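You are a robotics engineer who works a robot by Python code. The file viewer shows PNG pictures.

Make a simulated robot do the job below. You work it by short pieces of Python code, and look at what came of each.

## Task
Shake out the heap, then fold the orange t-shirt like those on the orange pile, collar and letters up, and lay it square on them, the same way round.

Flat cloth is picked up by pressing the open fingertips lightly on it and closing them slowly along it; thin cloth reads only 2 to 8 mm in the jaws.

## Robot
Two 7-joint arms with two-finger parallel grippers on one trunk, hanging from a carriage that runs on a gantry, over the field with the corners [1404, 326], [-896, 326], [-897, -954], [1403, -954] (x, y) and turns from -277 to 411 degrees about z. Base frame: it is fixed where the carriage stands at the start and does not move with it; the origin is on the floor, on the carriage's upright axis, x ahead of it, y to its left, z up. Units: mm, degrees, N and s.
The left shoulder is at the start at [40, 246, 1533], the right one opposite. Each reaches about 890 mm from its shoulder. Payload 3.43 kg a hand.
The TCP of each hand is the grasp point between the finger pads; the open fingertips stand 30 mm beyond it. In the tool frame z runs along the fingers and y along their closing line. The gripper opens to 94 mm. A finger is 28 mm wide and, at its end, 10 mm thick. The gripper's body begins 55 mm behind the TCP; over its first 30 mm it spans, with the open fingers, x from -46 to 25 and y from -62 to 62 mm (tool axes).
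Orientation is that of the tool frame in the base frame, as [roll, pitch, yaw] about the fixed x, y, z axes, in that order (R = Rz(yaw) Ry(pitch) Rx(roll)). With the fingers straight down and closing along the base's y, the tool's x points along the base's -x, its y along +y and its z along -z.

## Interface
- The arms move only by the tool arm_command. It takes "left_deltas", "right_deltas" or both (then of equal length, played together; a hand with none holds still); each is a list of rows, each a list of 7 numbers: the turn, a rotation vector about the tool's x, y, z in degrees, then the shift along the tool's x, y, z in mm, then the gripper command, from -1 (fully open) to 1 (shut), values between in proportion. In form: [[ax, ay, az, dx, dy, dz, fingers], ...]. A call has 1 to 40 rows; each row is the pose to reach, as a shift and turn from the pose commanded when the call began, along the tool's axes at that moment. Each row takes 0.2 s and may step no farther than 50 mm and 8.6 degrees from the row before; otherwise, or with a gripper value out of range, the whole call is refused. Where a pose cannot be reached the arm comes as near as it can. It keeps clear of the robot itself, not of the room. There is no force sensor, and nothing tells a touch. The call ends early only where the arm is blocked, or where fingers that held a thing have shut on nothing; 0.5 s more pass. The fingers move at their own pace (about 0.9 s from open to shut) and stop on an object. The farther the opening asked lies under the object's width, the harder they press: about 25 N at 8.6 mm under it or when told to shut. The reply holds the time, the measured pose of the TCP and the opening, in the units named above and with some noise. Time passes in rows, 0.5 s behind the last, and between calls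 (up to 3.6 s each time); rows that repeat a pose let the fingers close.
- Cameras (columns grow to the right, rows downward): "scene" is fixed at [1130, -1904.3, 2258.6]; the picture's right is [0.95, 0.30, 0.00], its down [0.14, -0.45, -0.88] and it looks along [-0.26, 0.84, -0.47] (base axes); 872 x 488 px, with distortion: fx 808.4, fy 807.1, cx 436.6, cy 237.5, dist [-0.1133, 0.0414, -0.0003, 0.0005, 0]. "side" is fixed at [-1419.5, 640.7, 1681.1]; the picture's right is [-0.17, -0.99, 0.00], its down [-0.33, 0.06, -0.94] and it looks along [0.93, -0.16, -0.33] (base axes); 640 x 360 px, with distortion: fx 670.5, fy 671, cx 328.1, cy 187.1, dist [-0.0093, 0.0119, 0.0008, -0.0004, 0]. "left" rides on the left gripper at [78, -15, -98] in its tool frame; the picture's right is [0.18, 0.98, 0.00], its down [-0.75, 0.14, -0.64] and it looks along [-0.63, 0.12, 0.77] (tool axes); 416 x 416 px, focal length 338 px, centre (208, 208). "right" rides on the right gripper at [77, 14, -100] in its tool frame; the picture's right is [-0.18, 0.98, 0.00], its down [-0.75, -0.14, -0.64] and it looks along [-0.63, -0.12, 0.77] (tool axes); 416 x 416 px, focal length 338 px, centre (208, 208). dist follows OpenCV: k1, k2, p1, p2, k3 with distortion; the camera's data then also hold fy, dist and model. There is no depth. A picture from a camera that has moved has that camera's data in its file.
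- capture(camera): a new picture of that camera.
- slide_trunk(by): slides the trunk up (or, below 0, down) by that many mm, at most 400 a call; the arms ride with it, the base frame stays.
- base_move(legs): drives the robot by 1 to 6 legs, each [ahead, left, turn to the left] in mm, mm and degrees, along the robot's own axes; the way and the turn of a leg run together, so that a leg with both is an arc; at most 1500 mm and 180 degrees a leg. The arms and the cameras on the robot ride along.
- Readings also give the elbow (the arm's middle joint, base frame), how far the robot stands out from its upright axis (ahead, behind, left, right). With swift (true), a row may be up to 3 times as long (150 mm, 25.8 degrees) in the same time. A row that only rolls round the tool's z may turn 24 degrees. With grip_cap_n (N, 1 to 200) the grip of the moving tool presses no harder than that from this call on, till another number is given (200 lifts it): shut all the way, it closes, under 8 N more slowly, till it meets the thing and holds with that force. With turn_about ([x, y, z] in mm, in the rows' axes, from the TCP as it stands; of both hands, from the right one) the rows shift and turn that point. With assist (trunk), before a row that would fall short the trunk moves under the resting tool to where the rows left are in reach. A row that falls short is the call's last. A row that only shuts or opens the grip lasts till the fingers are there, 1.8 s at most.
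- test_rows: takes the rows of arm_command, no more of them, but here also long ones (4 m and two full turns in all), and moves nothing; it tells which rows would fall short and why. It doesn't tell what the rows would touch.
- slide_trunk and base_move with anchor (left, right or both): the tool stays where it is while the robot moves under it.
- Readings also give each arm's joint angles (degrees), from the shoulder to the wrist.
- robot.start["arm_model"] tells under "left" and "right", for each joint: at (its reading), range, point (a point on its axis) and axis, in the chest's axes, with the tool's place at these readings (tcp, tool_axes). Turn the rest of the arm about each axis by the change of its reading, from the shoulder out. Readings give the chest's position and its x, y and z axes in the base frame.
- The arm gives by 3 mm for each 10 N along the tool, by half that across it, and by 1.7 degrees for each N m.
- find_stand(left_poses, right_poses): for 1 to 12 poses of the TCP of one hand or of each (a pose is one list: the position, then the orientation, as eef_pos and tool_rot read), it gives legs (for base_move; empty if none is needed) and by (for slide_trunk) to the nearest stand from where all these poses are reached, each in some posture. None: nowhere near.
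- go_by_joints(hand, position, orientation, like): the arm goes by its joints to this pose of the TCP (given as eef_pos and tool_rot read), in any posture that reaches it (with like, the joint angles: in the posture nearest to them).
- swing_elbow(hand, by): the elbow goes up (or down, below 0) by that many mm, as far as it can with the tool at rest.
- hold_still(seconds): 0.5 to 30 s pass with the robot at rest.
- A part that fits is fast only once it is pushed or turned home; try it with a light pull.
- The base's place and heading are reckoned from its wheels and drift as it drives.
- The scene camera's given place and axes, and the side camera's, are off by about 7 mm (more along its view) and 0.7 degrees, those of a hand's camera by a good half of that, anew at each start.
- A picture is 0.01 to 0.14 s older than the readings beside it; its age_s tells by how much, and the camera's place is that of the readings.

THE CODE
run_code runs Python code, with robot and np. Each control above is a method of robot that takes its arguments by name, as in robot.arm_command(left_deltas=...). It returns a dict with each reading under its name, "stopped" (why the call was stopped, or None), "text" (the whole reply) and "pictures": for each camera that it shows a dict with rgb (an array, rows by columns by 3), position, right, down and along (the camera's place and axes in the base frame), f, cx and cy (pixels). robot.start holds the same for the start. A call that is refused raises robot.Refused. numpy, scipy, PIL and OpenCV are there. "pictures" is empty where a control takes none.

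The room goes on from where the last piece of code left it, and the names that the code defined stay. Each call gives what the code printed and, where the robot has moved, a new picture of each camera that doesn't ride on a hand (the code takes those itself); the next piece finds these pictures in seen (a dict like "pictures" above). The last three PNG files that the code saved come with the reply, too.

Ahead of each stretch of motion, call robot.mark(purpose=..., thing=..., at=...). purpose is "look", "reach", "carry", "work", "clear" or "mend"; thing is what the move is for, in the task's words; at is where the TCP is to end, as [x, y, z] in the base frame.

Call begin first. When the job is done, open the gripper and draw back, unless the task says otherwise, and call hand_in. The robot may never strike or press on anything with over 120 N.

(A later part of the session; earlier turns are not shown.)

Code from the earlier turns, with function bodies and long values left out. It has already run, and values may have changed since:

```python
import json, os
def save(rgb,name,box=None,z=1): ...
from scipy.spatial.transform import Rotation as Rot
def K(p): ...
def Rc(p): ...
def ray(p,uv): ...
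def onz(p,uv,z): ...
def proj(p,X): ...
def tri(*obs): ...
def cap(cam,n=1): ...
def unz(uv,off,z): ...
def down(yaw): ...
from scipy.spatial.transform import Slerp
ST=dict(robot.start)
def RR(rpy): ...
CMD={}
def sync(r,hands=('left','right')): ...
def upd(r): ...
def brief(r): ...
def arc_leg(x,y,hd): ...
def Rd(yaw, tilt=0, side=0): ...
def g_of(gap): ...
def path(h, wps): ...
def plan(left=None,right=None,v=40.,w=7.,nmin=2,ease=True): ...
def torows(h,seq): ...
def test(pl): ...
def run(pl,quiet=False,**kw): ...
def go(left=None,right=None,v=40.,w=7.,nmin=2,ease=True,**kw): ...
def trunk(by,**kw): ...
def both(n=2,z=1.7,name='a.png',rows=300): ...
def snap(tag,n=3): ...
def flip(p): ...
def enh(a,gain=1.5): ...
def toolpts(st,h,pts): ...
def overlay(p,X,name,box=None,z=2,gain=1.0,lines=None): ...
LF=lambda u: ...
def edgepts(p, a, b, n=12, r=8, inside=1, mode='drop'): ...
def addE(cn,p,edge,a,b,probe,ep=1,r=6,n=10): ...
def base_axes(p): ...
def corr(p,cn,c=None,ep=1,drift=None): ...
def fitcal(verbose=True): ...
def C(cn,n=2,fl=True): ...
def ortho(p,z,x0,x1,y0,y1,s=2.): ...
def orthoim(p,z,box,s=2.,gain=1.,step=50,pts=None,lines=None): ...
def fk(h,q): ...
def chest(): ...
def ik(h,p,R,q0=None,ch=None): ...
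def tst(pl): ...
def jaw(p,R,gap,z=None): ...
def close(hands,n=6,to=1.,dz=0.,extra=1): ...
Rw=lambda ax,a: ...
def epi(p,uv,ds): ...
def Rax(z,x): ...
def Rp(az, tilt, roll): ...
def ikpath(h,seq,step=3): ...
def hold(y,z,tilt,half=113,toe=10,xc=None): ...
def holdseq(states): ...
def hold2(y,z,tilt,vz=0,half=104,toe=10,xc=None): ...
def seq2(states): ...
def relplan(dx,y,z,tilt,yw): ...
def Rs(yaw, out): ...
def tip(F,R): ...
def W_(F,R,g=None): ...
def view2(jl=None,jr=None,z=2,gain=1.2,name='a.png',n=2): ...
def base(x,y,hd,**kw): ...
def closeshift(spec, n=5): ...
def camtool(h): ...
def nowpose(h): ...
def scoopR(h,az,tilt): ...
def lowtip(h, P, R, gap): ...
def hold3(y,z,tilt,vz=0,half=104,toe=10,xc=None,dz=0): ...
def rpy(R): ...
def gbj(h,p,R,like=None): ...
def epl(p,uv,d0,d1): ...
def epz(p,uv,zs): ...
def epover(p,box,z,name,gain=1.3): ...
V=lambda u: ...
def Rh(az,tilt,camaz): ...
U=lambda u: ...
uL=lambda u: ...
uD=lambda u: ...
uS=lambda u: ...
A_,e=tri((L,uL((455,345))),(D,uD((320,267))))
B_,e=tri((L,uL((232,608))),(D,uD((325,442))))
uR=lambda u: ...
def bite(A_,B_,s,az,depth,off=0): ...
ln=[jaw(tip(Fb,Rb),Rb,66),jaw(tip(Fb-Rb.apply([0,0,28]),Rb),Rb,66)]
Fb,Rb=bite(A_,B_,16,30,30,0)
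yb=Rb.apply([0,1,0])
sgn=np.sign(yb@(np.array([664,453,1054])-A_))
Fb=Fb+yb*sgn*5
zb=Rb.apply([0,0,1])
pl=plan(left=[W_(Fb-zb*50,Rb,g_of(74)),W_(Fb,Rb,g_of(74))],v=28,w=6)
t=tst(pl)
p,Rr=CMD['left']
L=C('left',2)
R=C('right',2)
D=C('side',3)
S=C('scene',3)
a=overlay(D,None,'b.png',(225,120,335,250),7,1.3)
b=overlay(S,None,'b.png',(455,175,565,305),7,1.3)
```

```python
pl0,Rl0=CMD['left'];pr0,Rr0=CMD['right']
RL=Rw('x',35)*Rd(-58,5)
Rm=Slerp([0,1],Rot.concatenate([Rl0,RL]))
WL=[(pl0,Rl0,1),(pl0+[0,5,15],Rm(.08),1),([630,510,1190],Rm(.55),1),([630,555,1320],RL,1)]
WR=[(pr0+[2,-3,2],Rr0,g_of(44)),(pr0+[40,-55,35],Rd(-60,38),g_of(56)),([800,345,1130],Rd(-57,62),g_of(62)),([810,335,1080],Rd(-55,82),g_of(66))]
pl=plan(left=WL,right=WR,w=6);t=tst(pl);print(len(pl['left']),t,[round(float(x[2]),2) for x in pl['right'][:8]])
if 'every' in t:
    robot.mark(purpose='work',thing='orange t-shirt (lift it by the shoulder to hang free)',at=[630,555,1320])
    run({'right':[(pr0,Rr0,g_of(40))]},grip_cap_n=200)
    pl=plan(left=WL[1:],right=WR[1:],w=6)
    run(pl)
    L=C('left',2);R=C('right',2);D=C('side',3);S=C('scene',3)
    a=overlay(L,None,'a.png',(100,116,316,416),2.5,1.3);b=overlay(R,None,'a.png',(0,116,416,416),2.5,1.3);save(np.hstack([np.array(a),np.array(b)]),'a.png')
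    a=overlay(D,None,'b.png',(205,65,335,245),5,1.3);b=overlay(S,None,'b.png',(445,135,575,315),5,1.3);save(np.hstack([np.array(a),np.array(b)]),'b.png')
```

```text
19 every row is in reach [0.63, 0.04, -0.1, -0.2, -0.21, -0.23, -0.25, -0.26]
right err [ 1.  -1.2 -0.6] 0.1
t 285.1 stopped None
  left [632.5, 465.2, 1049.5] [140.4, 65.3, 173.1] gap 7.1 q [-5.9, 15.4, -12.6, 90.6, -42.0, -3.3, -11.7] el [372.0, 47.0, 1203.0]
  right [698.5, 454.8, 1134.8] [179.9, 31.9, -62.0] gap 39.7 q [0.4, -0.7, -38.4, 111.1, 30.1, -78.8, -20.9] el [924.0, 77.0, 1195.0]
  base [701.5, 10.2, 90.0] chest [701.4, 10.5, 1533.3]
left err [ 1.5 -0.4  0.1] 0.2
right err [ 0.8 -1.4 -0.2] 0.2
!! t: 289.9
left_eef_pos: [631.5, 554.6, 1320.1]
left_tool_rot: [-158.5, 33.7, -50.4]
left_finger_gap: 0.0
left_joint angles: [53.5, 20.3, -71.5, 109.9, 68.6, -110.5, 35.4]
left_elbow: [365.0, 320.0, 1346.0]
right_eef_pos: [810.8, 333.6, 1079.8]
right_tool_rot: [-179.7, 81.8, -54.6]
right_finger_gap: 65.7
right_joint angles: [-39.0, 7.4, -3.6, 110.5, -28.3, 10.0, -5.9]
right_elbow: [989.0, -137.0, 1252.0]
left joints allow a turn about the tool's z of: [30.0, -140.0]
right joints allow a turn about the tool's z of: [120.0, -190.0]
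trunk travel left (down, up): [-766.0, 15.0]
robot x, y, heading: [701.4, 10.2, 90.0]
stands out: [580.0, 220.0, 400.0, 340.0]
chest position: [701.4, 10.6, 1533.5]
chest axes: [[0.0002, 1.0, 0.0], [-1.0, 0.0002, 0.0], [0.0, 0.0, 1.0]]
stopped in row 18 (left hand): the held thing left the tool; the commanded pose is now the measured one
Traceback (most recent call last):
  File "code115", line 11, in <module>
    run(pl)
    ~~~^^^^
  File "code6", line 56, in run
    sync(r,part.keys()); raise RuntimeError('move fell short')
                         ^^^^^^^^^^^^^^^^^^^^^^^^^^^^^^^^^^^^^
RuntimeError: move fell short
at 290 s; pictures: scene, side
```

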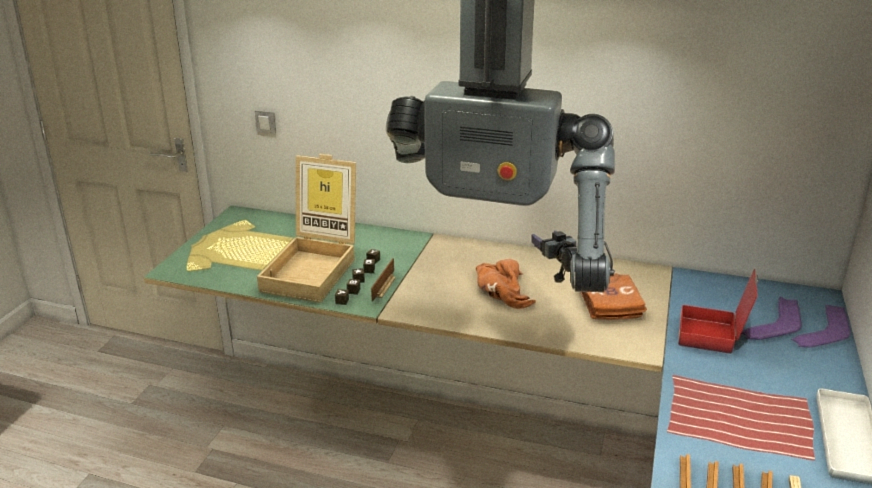

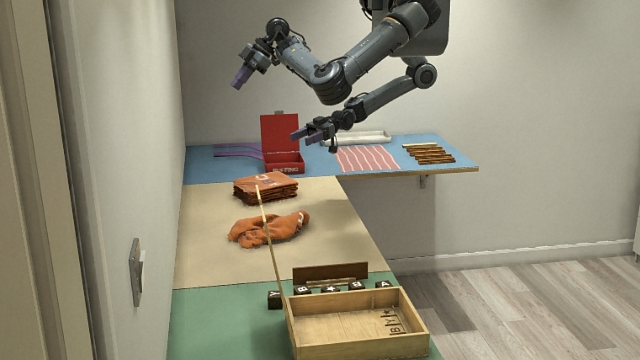

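```python
L=C('left',3);R=C('right',3);D=C('side',5);S=C('scene',5)
X=np.array([[647,440,803.]])
a=overlay(D,X,'b.png',(220,195,320,260),9,1.3);b=overlay(S,X,'b.png',(465,248,545,313),9,1.3);save(np.hstack([np.array(a),np.array(b)]),'b.png')
orthoim(S,815,(520,820,280,660),2.5,1.3,pts=X).save('c.png')
a=overlay(L,X,'a.png',(0,116,416,416),2,1.3);b=overlay(R,None,'a.png',(0,116,416,416),2,1.3);save(np.hstack([np.array(a),np.array(b)]),'a.png')
import os;print(os.listdir('.'))
```

```text
Traceback (most recent call last):
  File "code116", line 4, in <module>
    orthoim(S,815,(520,820,280,660),2.5,1.3,pts=X).save('c.png')
    ~~~~~~~^^^^^^^^^^^^^^^^^^^^^^^^^^^^^^^^^^^^^^^
  File "code12", line 31, in orthoim
    for P in pts or []:
             ^^^^^^^^^
ValueError: The truth value of an array with more than one element is ambiguous. Use a.any() or a.all()
at 290 s; pictures: b.png
```

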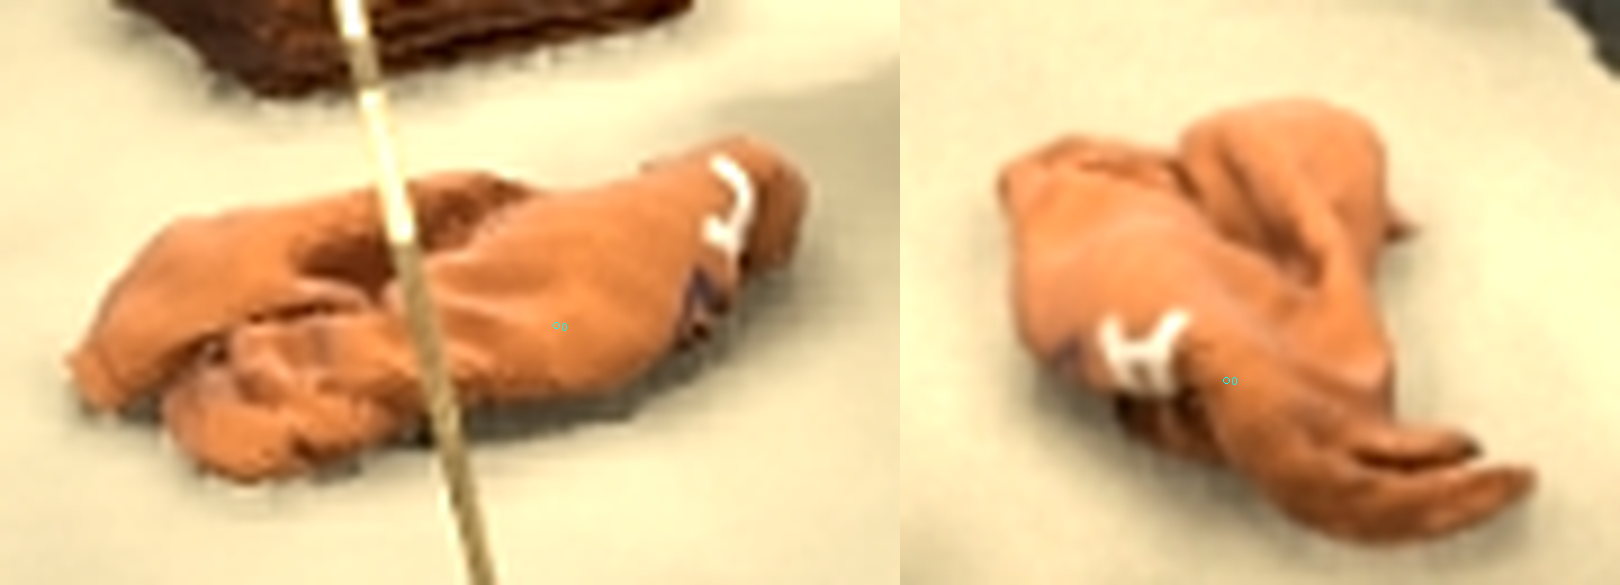

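```python
uS=lambda u:unz((u[0]-900,u[1]),(465,248),9)
for u in [(1535,478),(1480,445),(1400,540),(1290,500),(1370,445)]: print([onz(S,uS(u),z).round().tolist() for z in (805,830)])
Rs_=Rd(-15,30)
WR=[([840,345,1020],Rd(-35,55),g_of(66)),W_([795,372,895],Rs_,g_of(70))]
WL=[([610,440,1170],Rd(-90,55),0),([560,320,1030],Rp(55,84,0),g_of(72))]
pl=plan(left=WL,right=WR);t=tst(pl);print(len(pl['left']),t)
orthoim(S,815,(520,820,280,660),2.5,1.3).save('c.png')
```

```text
[[774.0, 402.0, 805.0], [780.0, 362.0, 830.0]]
[[750.0, 419.0, 805.0], [756.0, 379.0, 830.0]]
[[735.0, 345.0, 805.0], [741.0, 306.0, 830.0]]
[[690.0, 360.0, 805.0], [697.0, 321.0, 830.0]]
[[710.0, 407.0, 805.0], [717.0, 367.0, 830.0]]
13 left hand would fall short: row 8, 9, 10, 11, 12, 13 (row 8: joint 3, 7 at its end (1 is at the shoulder); short by 20.0 mm and 5.0 degrees; another posture of the arm reaches the last pose; with assist the robot looks for a place from which the rows are in reach)
at 290 s; pictures: scene, side, c.png
```

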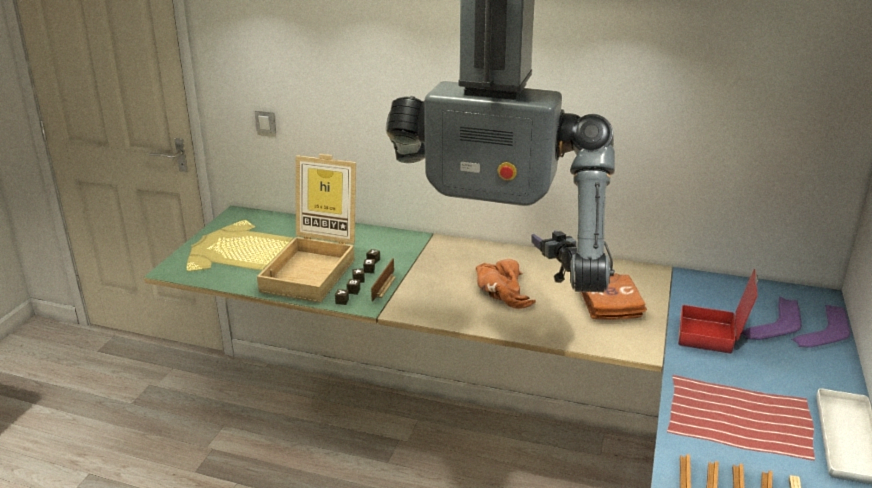

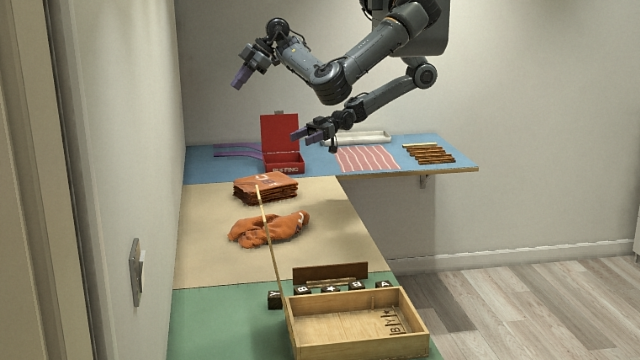

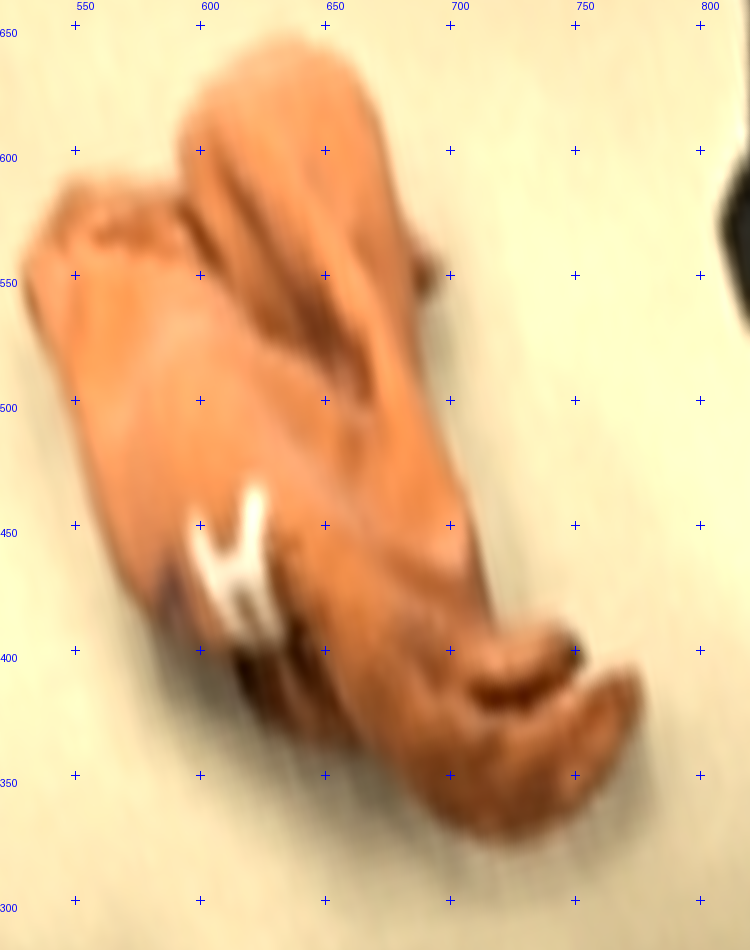

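```python
robot.mark(purpose='mend',thing='orange t-shirt',at=[560,310,1030])
p=[560,310,1030];Rr=Rp(58,84,0)
q,e,el=ik('left',p,Rr,q0=[-30,8,-3,94,-35,20,-7]);print(q,e)
gbj('left',p,Rr,q)
Rs_=Rd(20,12)
WR=[([800,350,1000],Rd(-25,45),g_of(70)),W_([762,378,885],Rs_,g_of(76))]
WL=[(None,None,g_of(40)),(None,None,g_of(70))]
pl=plan(left=WL,right=WR);t=tst(pl);print(len(pl['left']),t)
if 'every' in t:
    robot.mark(purpose='mend',thing='orange t-shirt (free sleeve)',at=[762,378,840])
    run(pl)
    R=C('right',3);S=C('scene',3)
    overlay(R,None,'a.png',(0,116,416,416),3,1.3)
    orthoim(R,820,(620,830,280,480),4,1.3,25).save('b.png')
```

```text
[-39.   6.   0. 100. -31.  22. -10.] 0.0
t 294.4 stopped None
  left [560.7, 310.2, 1030.4] [-179.8, 84.1, -121.7] gap 0.0 q [-39.1, 6.9, -0.7, 99.9, -29.7, 22.4, -9.7] el [415.0, -137.0, 1253.0]
  right [810.9, 333.6, 1079.8] [-179.9, 81.7, -54.8] gap 65.7 q [-39.0, 7.4, -3.6, 110.6, -28.3, 9.9, -5.8] el [989.0, -137.0, 1252.0]
  base [701.5, 10.2, 90.0] chest [701.4, 10.5, 1533.2]
16 every row is in reach
left err [-0.3  0.1 -0.3] 0.1
right err [ 0.   0.2 -0. ] 0.3
t 298.4 stopped None
  left [560.4, 310.3, 1030.1] [179.9, 84.1, -122.1] gap 71.0 q [-39.0, 7.1, -0.7, 99.8, -29.7, 22.5, -9.7] el [414.0, -137.0, 1252.0]
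  right [767.9, 380.3, 914.3] [-179.8, 11.9, 19.9] gap 74.7 q [17.8, 14.6, -41.8, 72.3, -64.9, -52.3, -9.6] el [1013.0, 175.0, 1223.0]
  base [701.5, 10.2, 90.0] chest [701.4, 10.5, 1533.2]
at 298 s; pictures: scene, side, a.png, b.png
```

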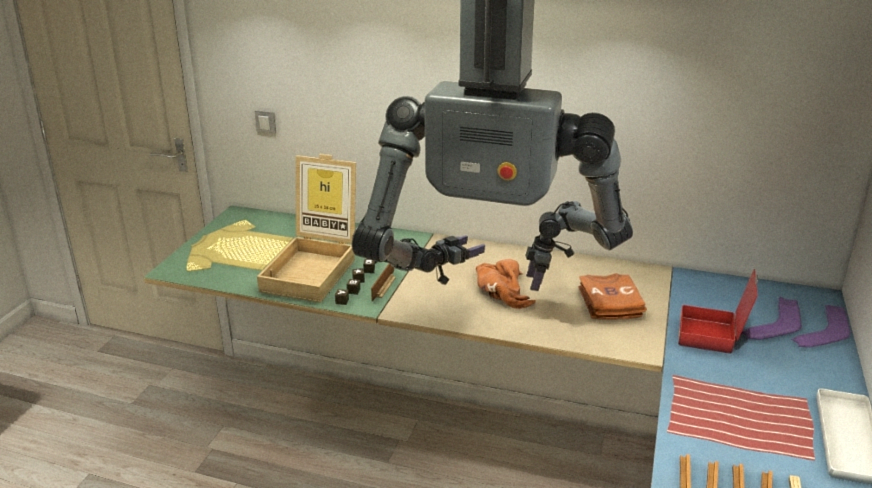

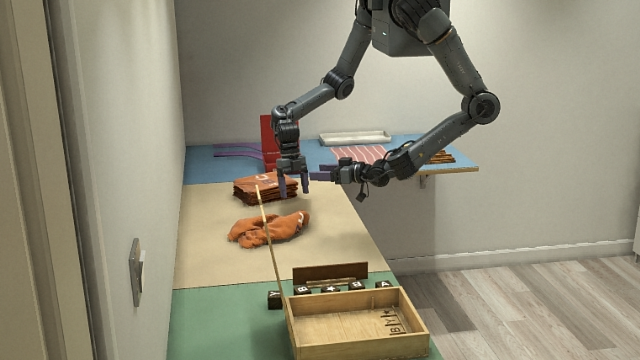

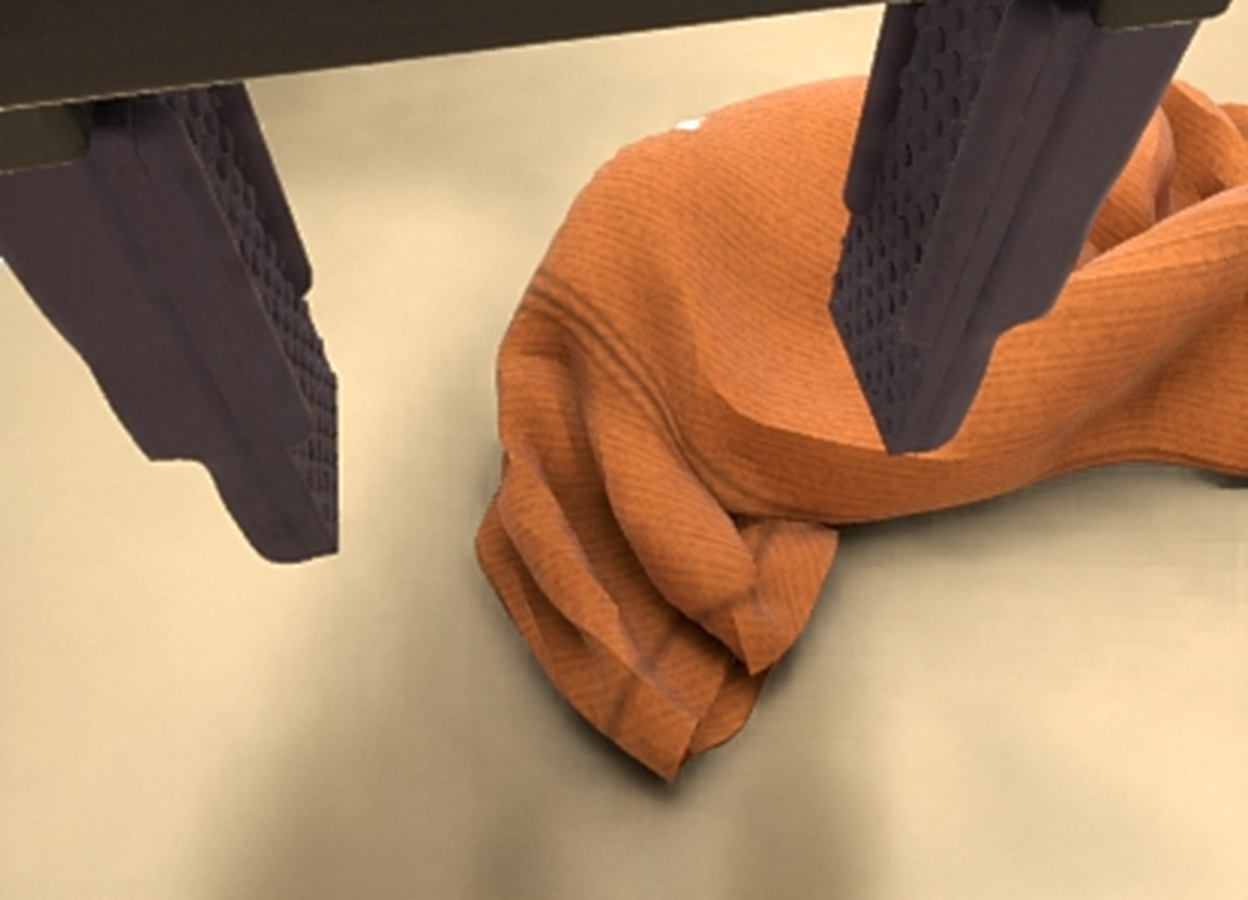

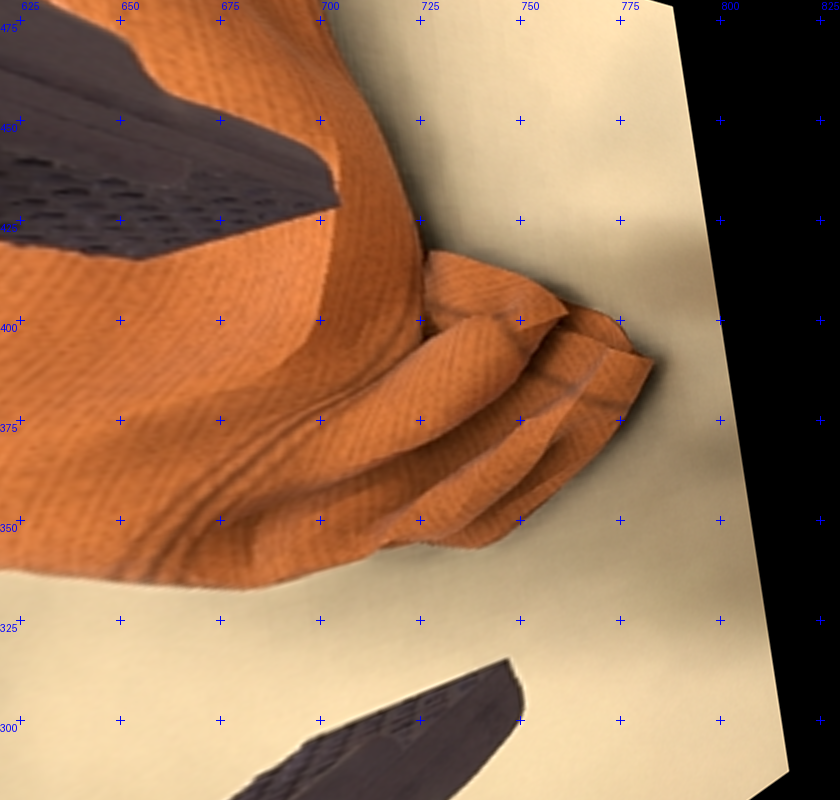

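```python
F=np.array([751,383,807.])
go(right=[W_(F+[3,1,35],Rs_,g_of(80)),W_(F,Rs_,g_of(80))],v=28)
p,Rr=CMD['right']
run({'right':[(p,Rr,1.)]},grip_cap_n=14)
if ST['right_finger_gap']>12: run({'right':[(p,Rr,1.)]})
if ST['right_finger_gap']>4:
    WR=[W_([735,400,900],Rd(5,20),1),W_([705,435,1020],Rd(-30,28),1),W_([690,460,1115],Rd(-52,32),1)]
    pl=plan(right=WR,w=6.5);t=tst(pl);print(t)
    robot.mark(purpose='mend',thing='orange t-shirt (raise the sleeve)',at=WR[-1][0].round().tolist())
    run(pl)
    L=C('left',3);R=C('right',2);D=C('side',3);S=C('scene',3)
    a=overlay(L,None,'a.png',(0,116,416,416),2.5,1.3);b=overlay(R,None,'a.png',(100,116,316,416),2.5,1.3);save(np.hstack([np.array(a),np.array(b)]),'a.png')
    a=overlay(D,X,'b.png',(225,120,335,250),7,1.3);b=overlay(S,X,'b.png',(455,175,565,305),7,1.3);save(np.hstack([np.array(a),np.array(b)]),'b.png')
```

```text
right err [-0.2  0.3  0.3] 0.2
t 299.7 stopped None
  left [560.6, 310.3, 1030.1] [-180.0, 84.1, -122.0] gap 71.0 q [-39.1, 7.0, -0.7, 99.8, -29.7, 22.5, -9.7] el [414.0, -137.0, 1252.0]
  right [756.7, 385.4, 836.6] [-179.9, 12.0, 19.9] gap 79.7 q [21.5, 9.2, -49.5, 52.0, -46.9, -42.5, -24.8] el [978.0, 193.0, 1226.0]
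  base [701.5, 10.2, 90.0] chest [701.4, 10.5, 1533.2]
right err [-0.2  0.3  0.3] 0.2
t 303.2 stopped None
  left [560.4, 310.4, 1030.1] [179.8, 84.1, -122.1] gap 71.0 q [-39.0, 7.1, -0.7, 99.8, -29.7, 22.5, -9.7] el [414.0, -137.0, 1252.0]
  right [756.7, 385.4, 836.6] [-179.9, 12.0, 19.9] gap 4.3 q [21.5, 9.2, -49.5, 52.0, -46.9, -42.5, -24.8] el [978.0, 193.0, 1226.0]
  base [701.5, 10.2, 90.0] chest [701.4, 10.5, 1533.2]
every row is in reach
right err [-0.1 -0.5 -0.1] 0.1
t 306.3 stopped None
  left [560.4, 310.3, 1030.1] [179.9, 84.1, -122.1] gap 71.0 q [-39.0, 7.1, -0.7, 99.8, -29.7, 22.5, -9.7] el [414.0, -137.0, 1252.0]
  right [699.7, 447.0, 1140.3] [-179.9, 32.0, -52.0] gap 4.3 q [4.3, 0.4, -21.5, 110.6, -57.3, -77.8, 43.5] el [939.0, 105.0, 1197.0]
  base [701.5, 10.2, 90.0] chest [701.3, 10.5, 1533.2]
at 308 s; pictures: scene, side, a.png, b.png
```

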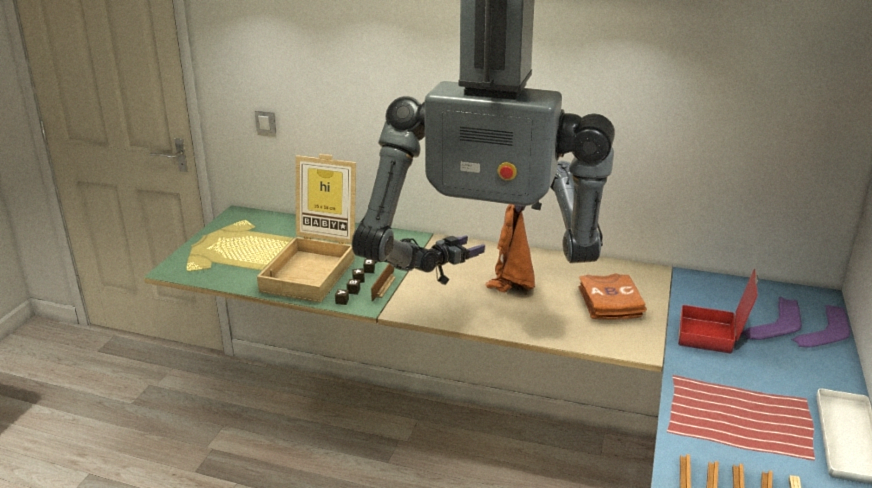

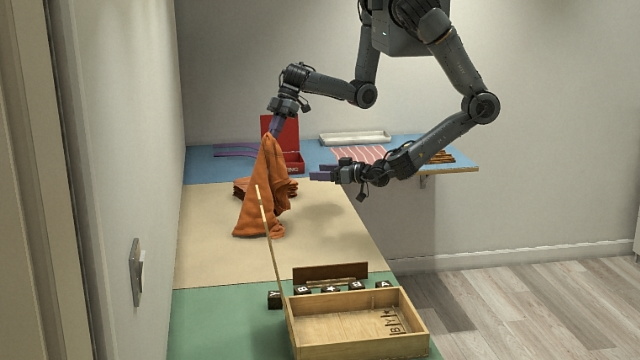

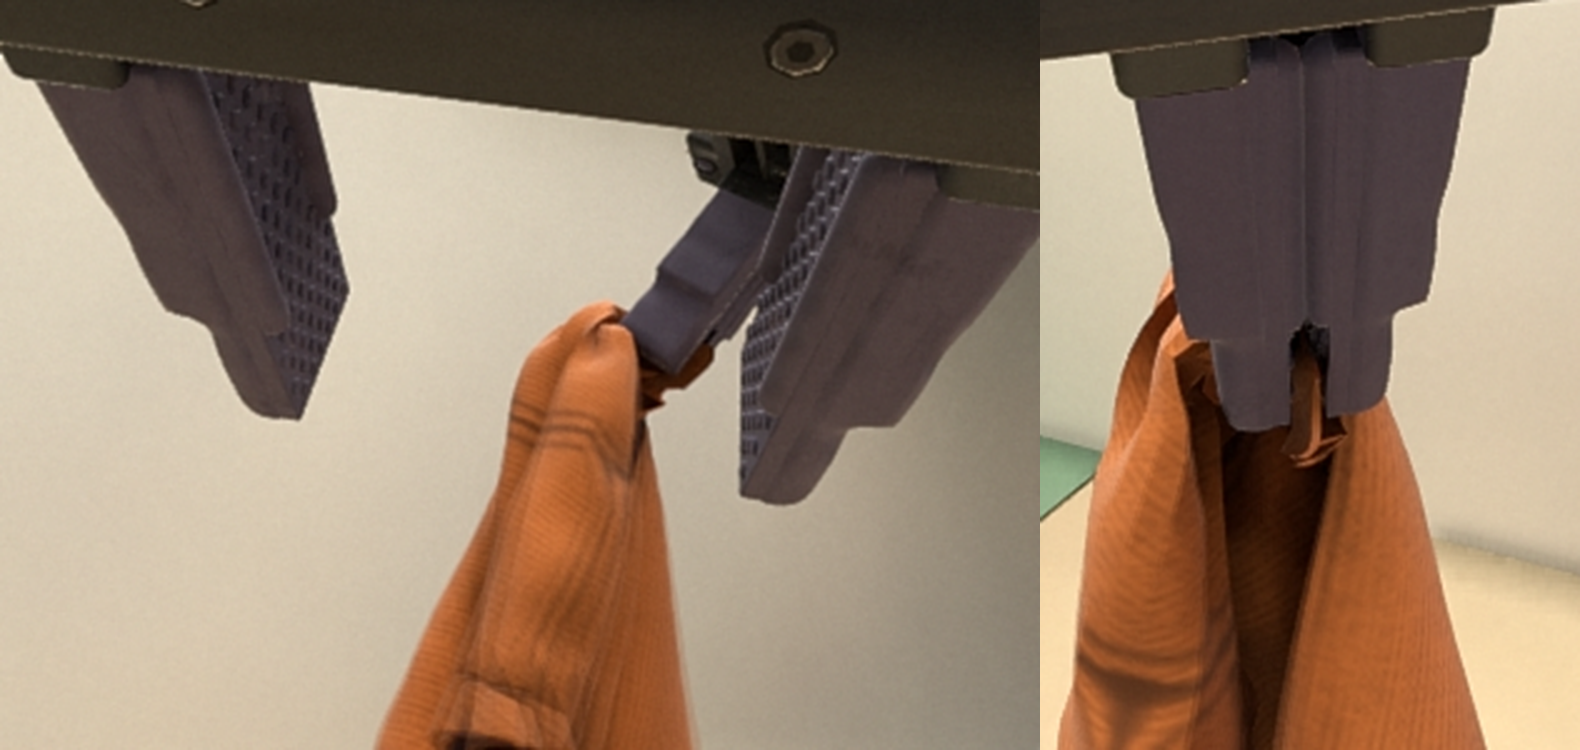

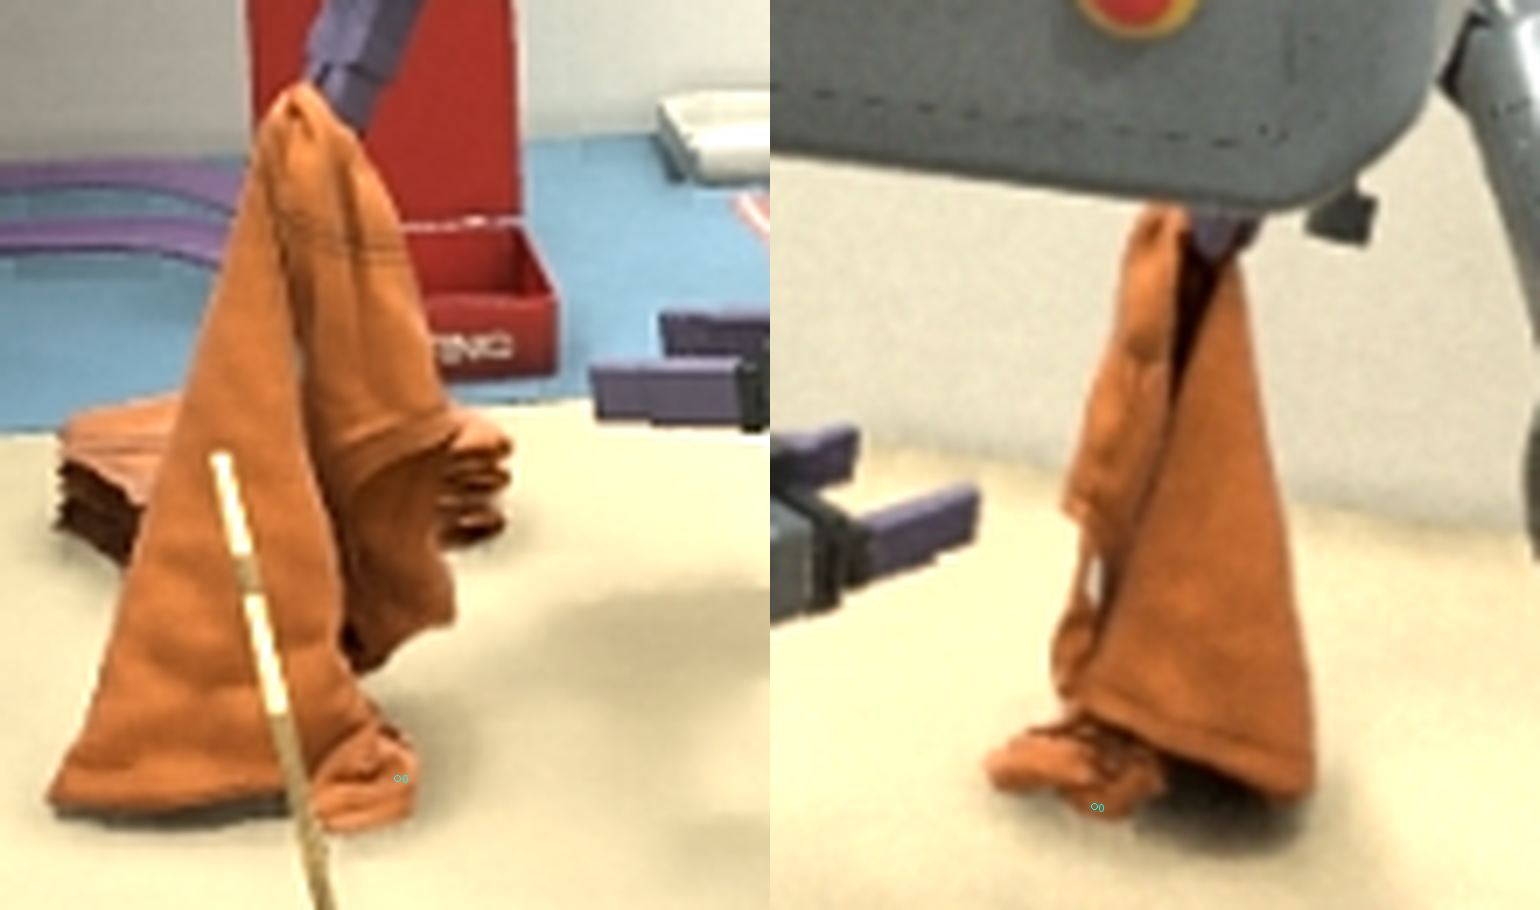

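```python
L=C('left',3);R=C('right',2);D=C('side',4);S=C('scene',4)
a=overlay(L,None,'a.png',(130,220,330,416),5,1.3);b=overlay(R,None,'a.png',(60,220,220,416),5,1.3);save(np.hstack([np.array(a),np.array(b)]),'a.png')
a=overlay(D,None,'b.png',(250,125,310,215),11,1.3);b=overlay(S,None,'b.png',(485,195,535,285),11,1.3);save(np.hstack([np.array(a),np.array(b)]),'b.png')
```

```text
at 309 s; pictures: a.png, b.png
```

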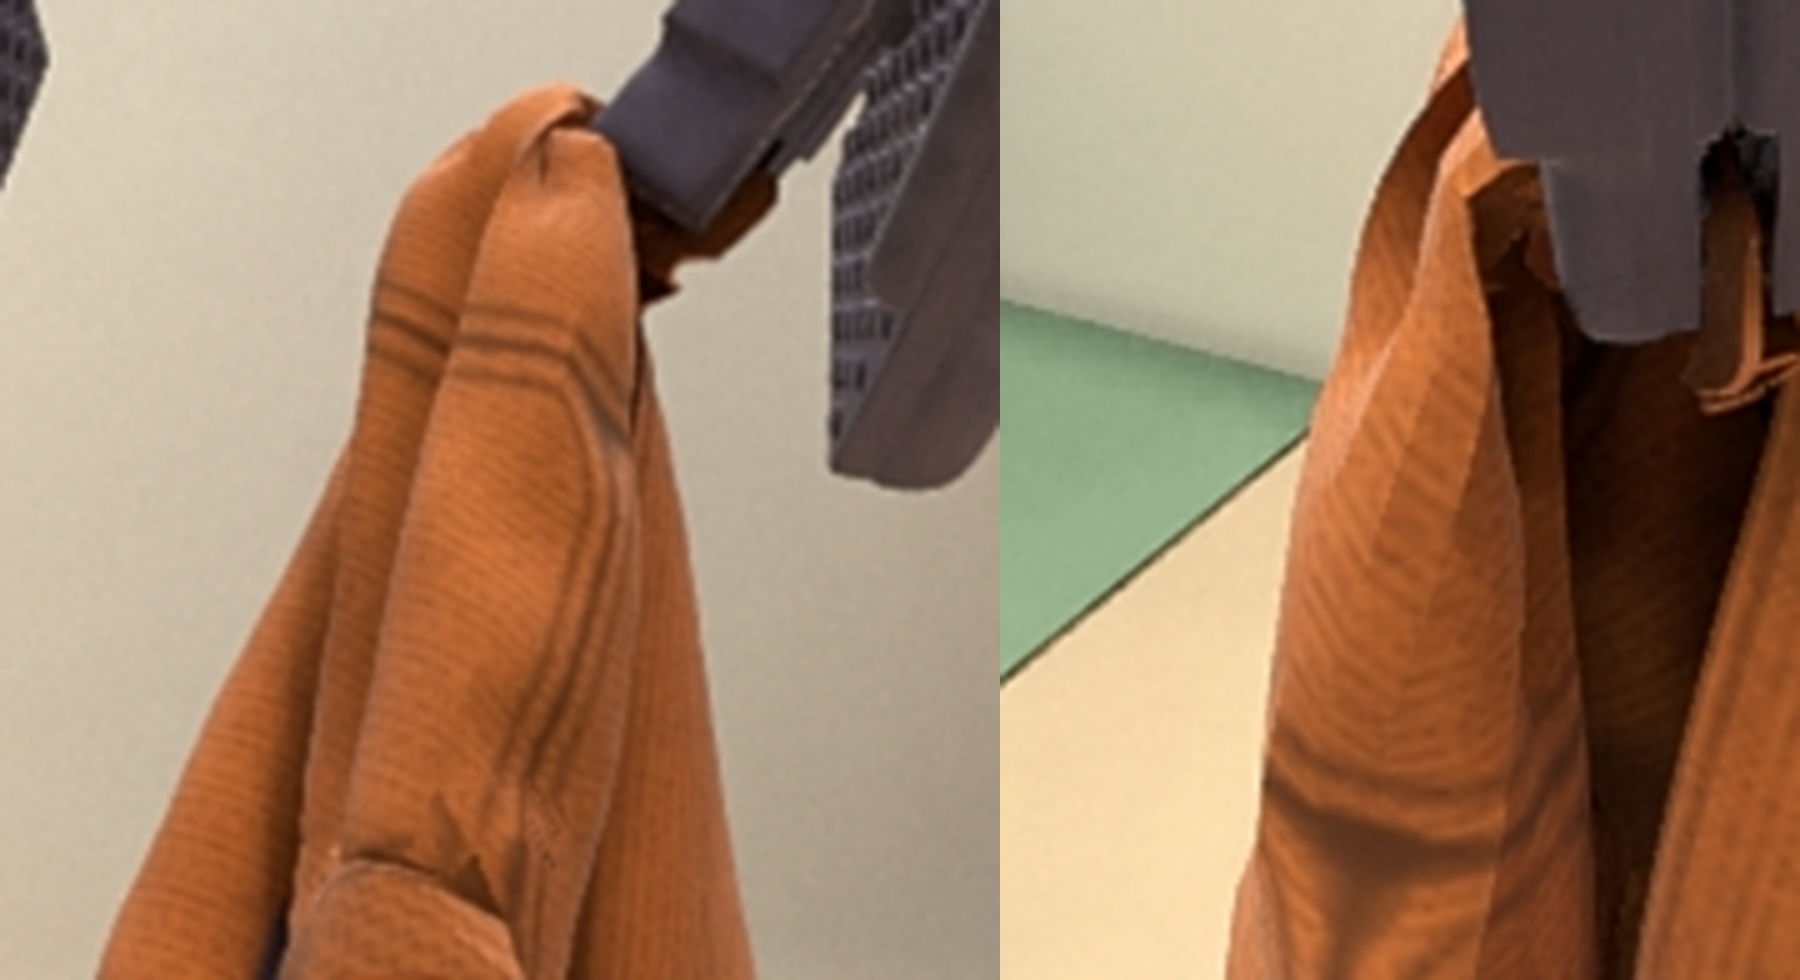

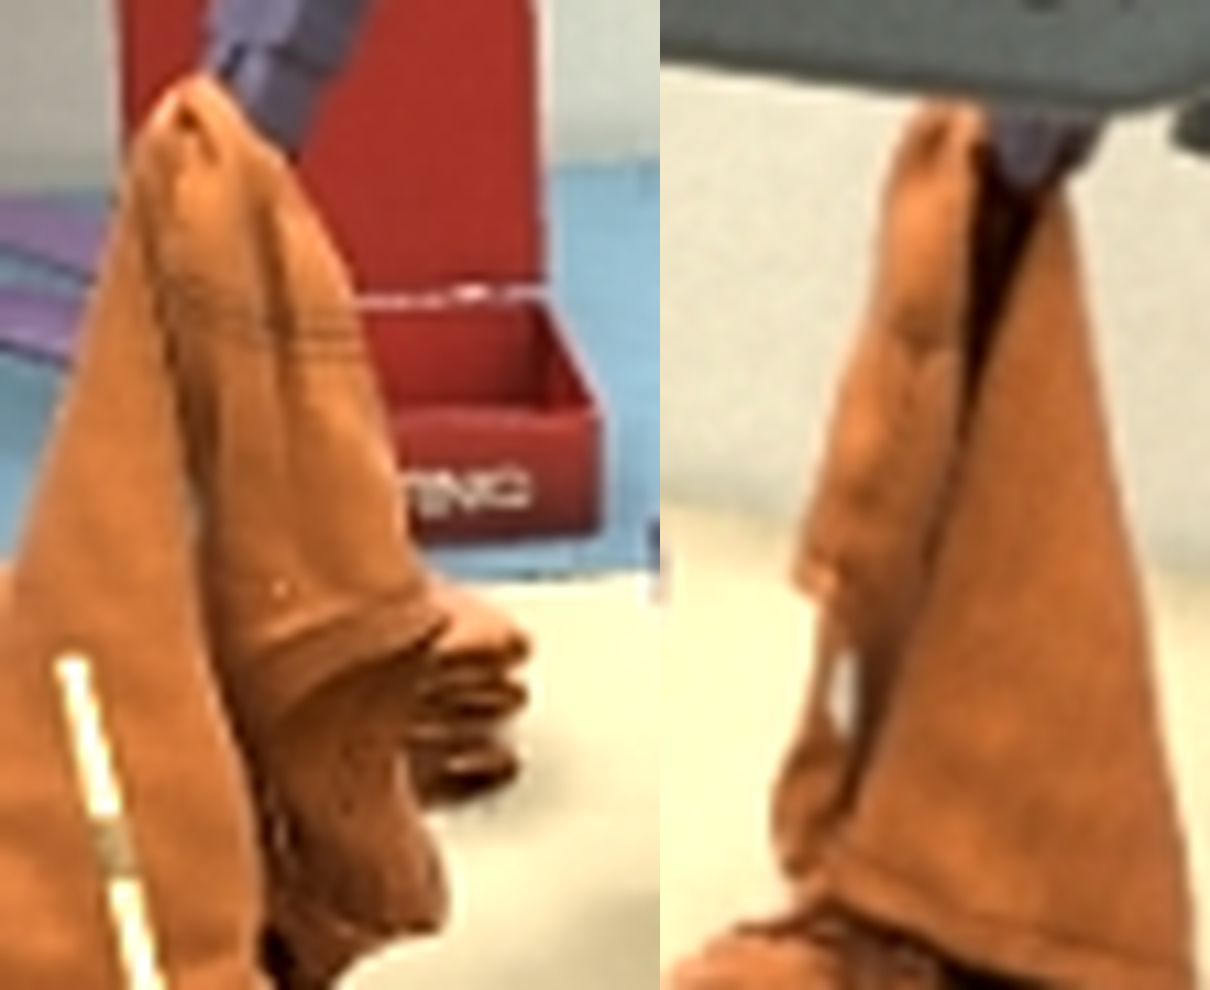

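```python
uL=lambda u:unz(u,(130,220),5);uR=lambda u:unz((u[0]-1000,u[1]),(60,220),5);uD=lambda u:unz(u,(250,125),11);uS=lambda u:unz((u[0]-660,u[1]),(485,195),11)
A_,e=tri((L,uL((615,435))),(R,uR((1365,850))),(D,uD((365,345))),(S,uS((925,345))));print(A_,e)
B_,e=tri((L,uL((520,850))),(D,uD((418,595))),(S,uS((835,560))));print(B_,e)
print('front crease',tri((L,uL((460,342))),(D,uD((280,340)))),'back',tri((R,uR((1580,780))),(S,uS((965,330)))))
Fb,Rb=bite(A_,B_,15,88,31)
zb=Rb.apply([0,0,1]);print(Fb,zb,Rb.apply([1,0,0]))
pl=plan(left=[W_(Fb-zb*60,Rb,g_of(64)),W_(Fb,Rb,g_of(64))],v=35,w=6);t=tst(pl);print(t)
if 'every' in t and np.linalg.norm(A_-[672,432,1055])<25:
    robot.mark(purpose='mend',thing='orange t-shirt (shoulder)',at=tip(Fb,Rb).round().tolist())
    run(pl)
    L=C('left',2);R=C('right',2);D=C('side',3);S=C('scene',3)
    a=overlay(L,None,'a.png',(0,116,416,416),2.5,1.3);b=overlay(R,None,'a.png',(0,116,316,416),2.5,1.3);save(np.hstack([np.array(a),np.array(b)]),'a.png')
    a=overlay(D,None,'b.png',(225,120,335,250),7,1.3);b=overlay(S,None,'b.png',(455,175,565,305),7,1.3);save(np.hstack([np.array(a),np.array(b)]),'b.png')
```

```text
[ 666.2  427.6 1058.3] [2.4, 0.8, 1.9, 0.9]
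[645.3 413.1 990.4] [3.7, 3.6, 0.6]
front crease (array([ 648.9,  452. , 1069.1]), [1.8, 1.8]) back (array([ 675.4,  446.4, 1055.4]), [1.4, 1.4])
[ 661.06446488  454.95648732 1038.02072781] [-0.02619029  0.9792303  -0.20105246] [-0.28824241 -0.19997679 -0.93644305]
every row is in reach
left err [ 0.  -0.2 -0.8] 0.1
t 312.2 stopped None
  left [661.9, 425.4, 1043.3] [125.2, 69.5, -145.0] gap 64.8 q [-22.5, -7.9, -31.1, 89.9, 31.0, 11.0, -24.4] el [518.0, -52.0, 1215.0]
  right [699.8, 447.0, 1139.9] [-179.8, 32.1, -51.9] gap 4.3 q [4.3, 0.5, -21.4, 110.6, -57.3, -77.6, 43.4] el [939.0, 105.0, 1197.0]
  base [701.5, 10.2, 90.0] chest [701.4, 10.4, 1533.1]
at 313 s; pictures: scene, side, a.png, b.png
```

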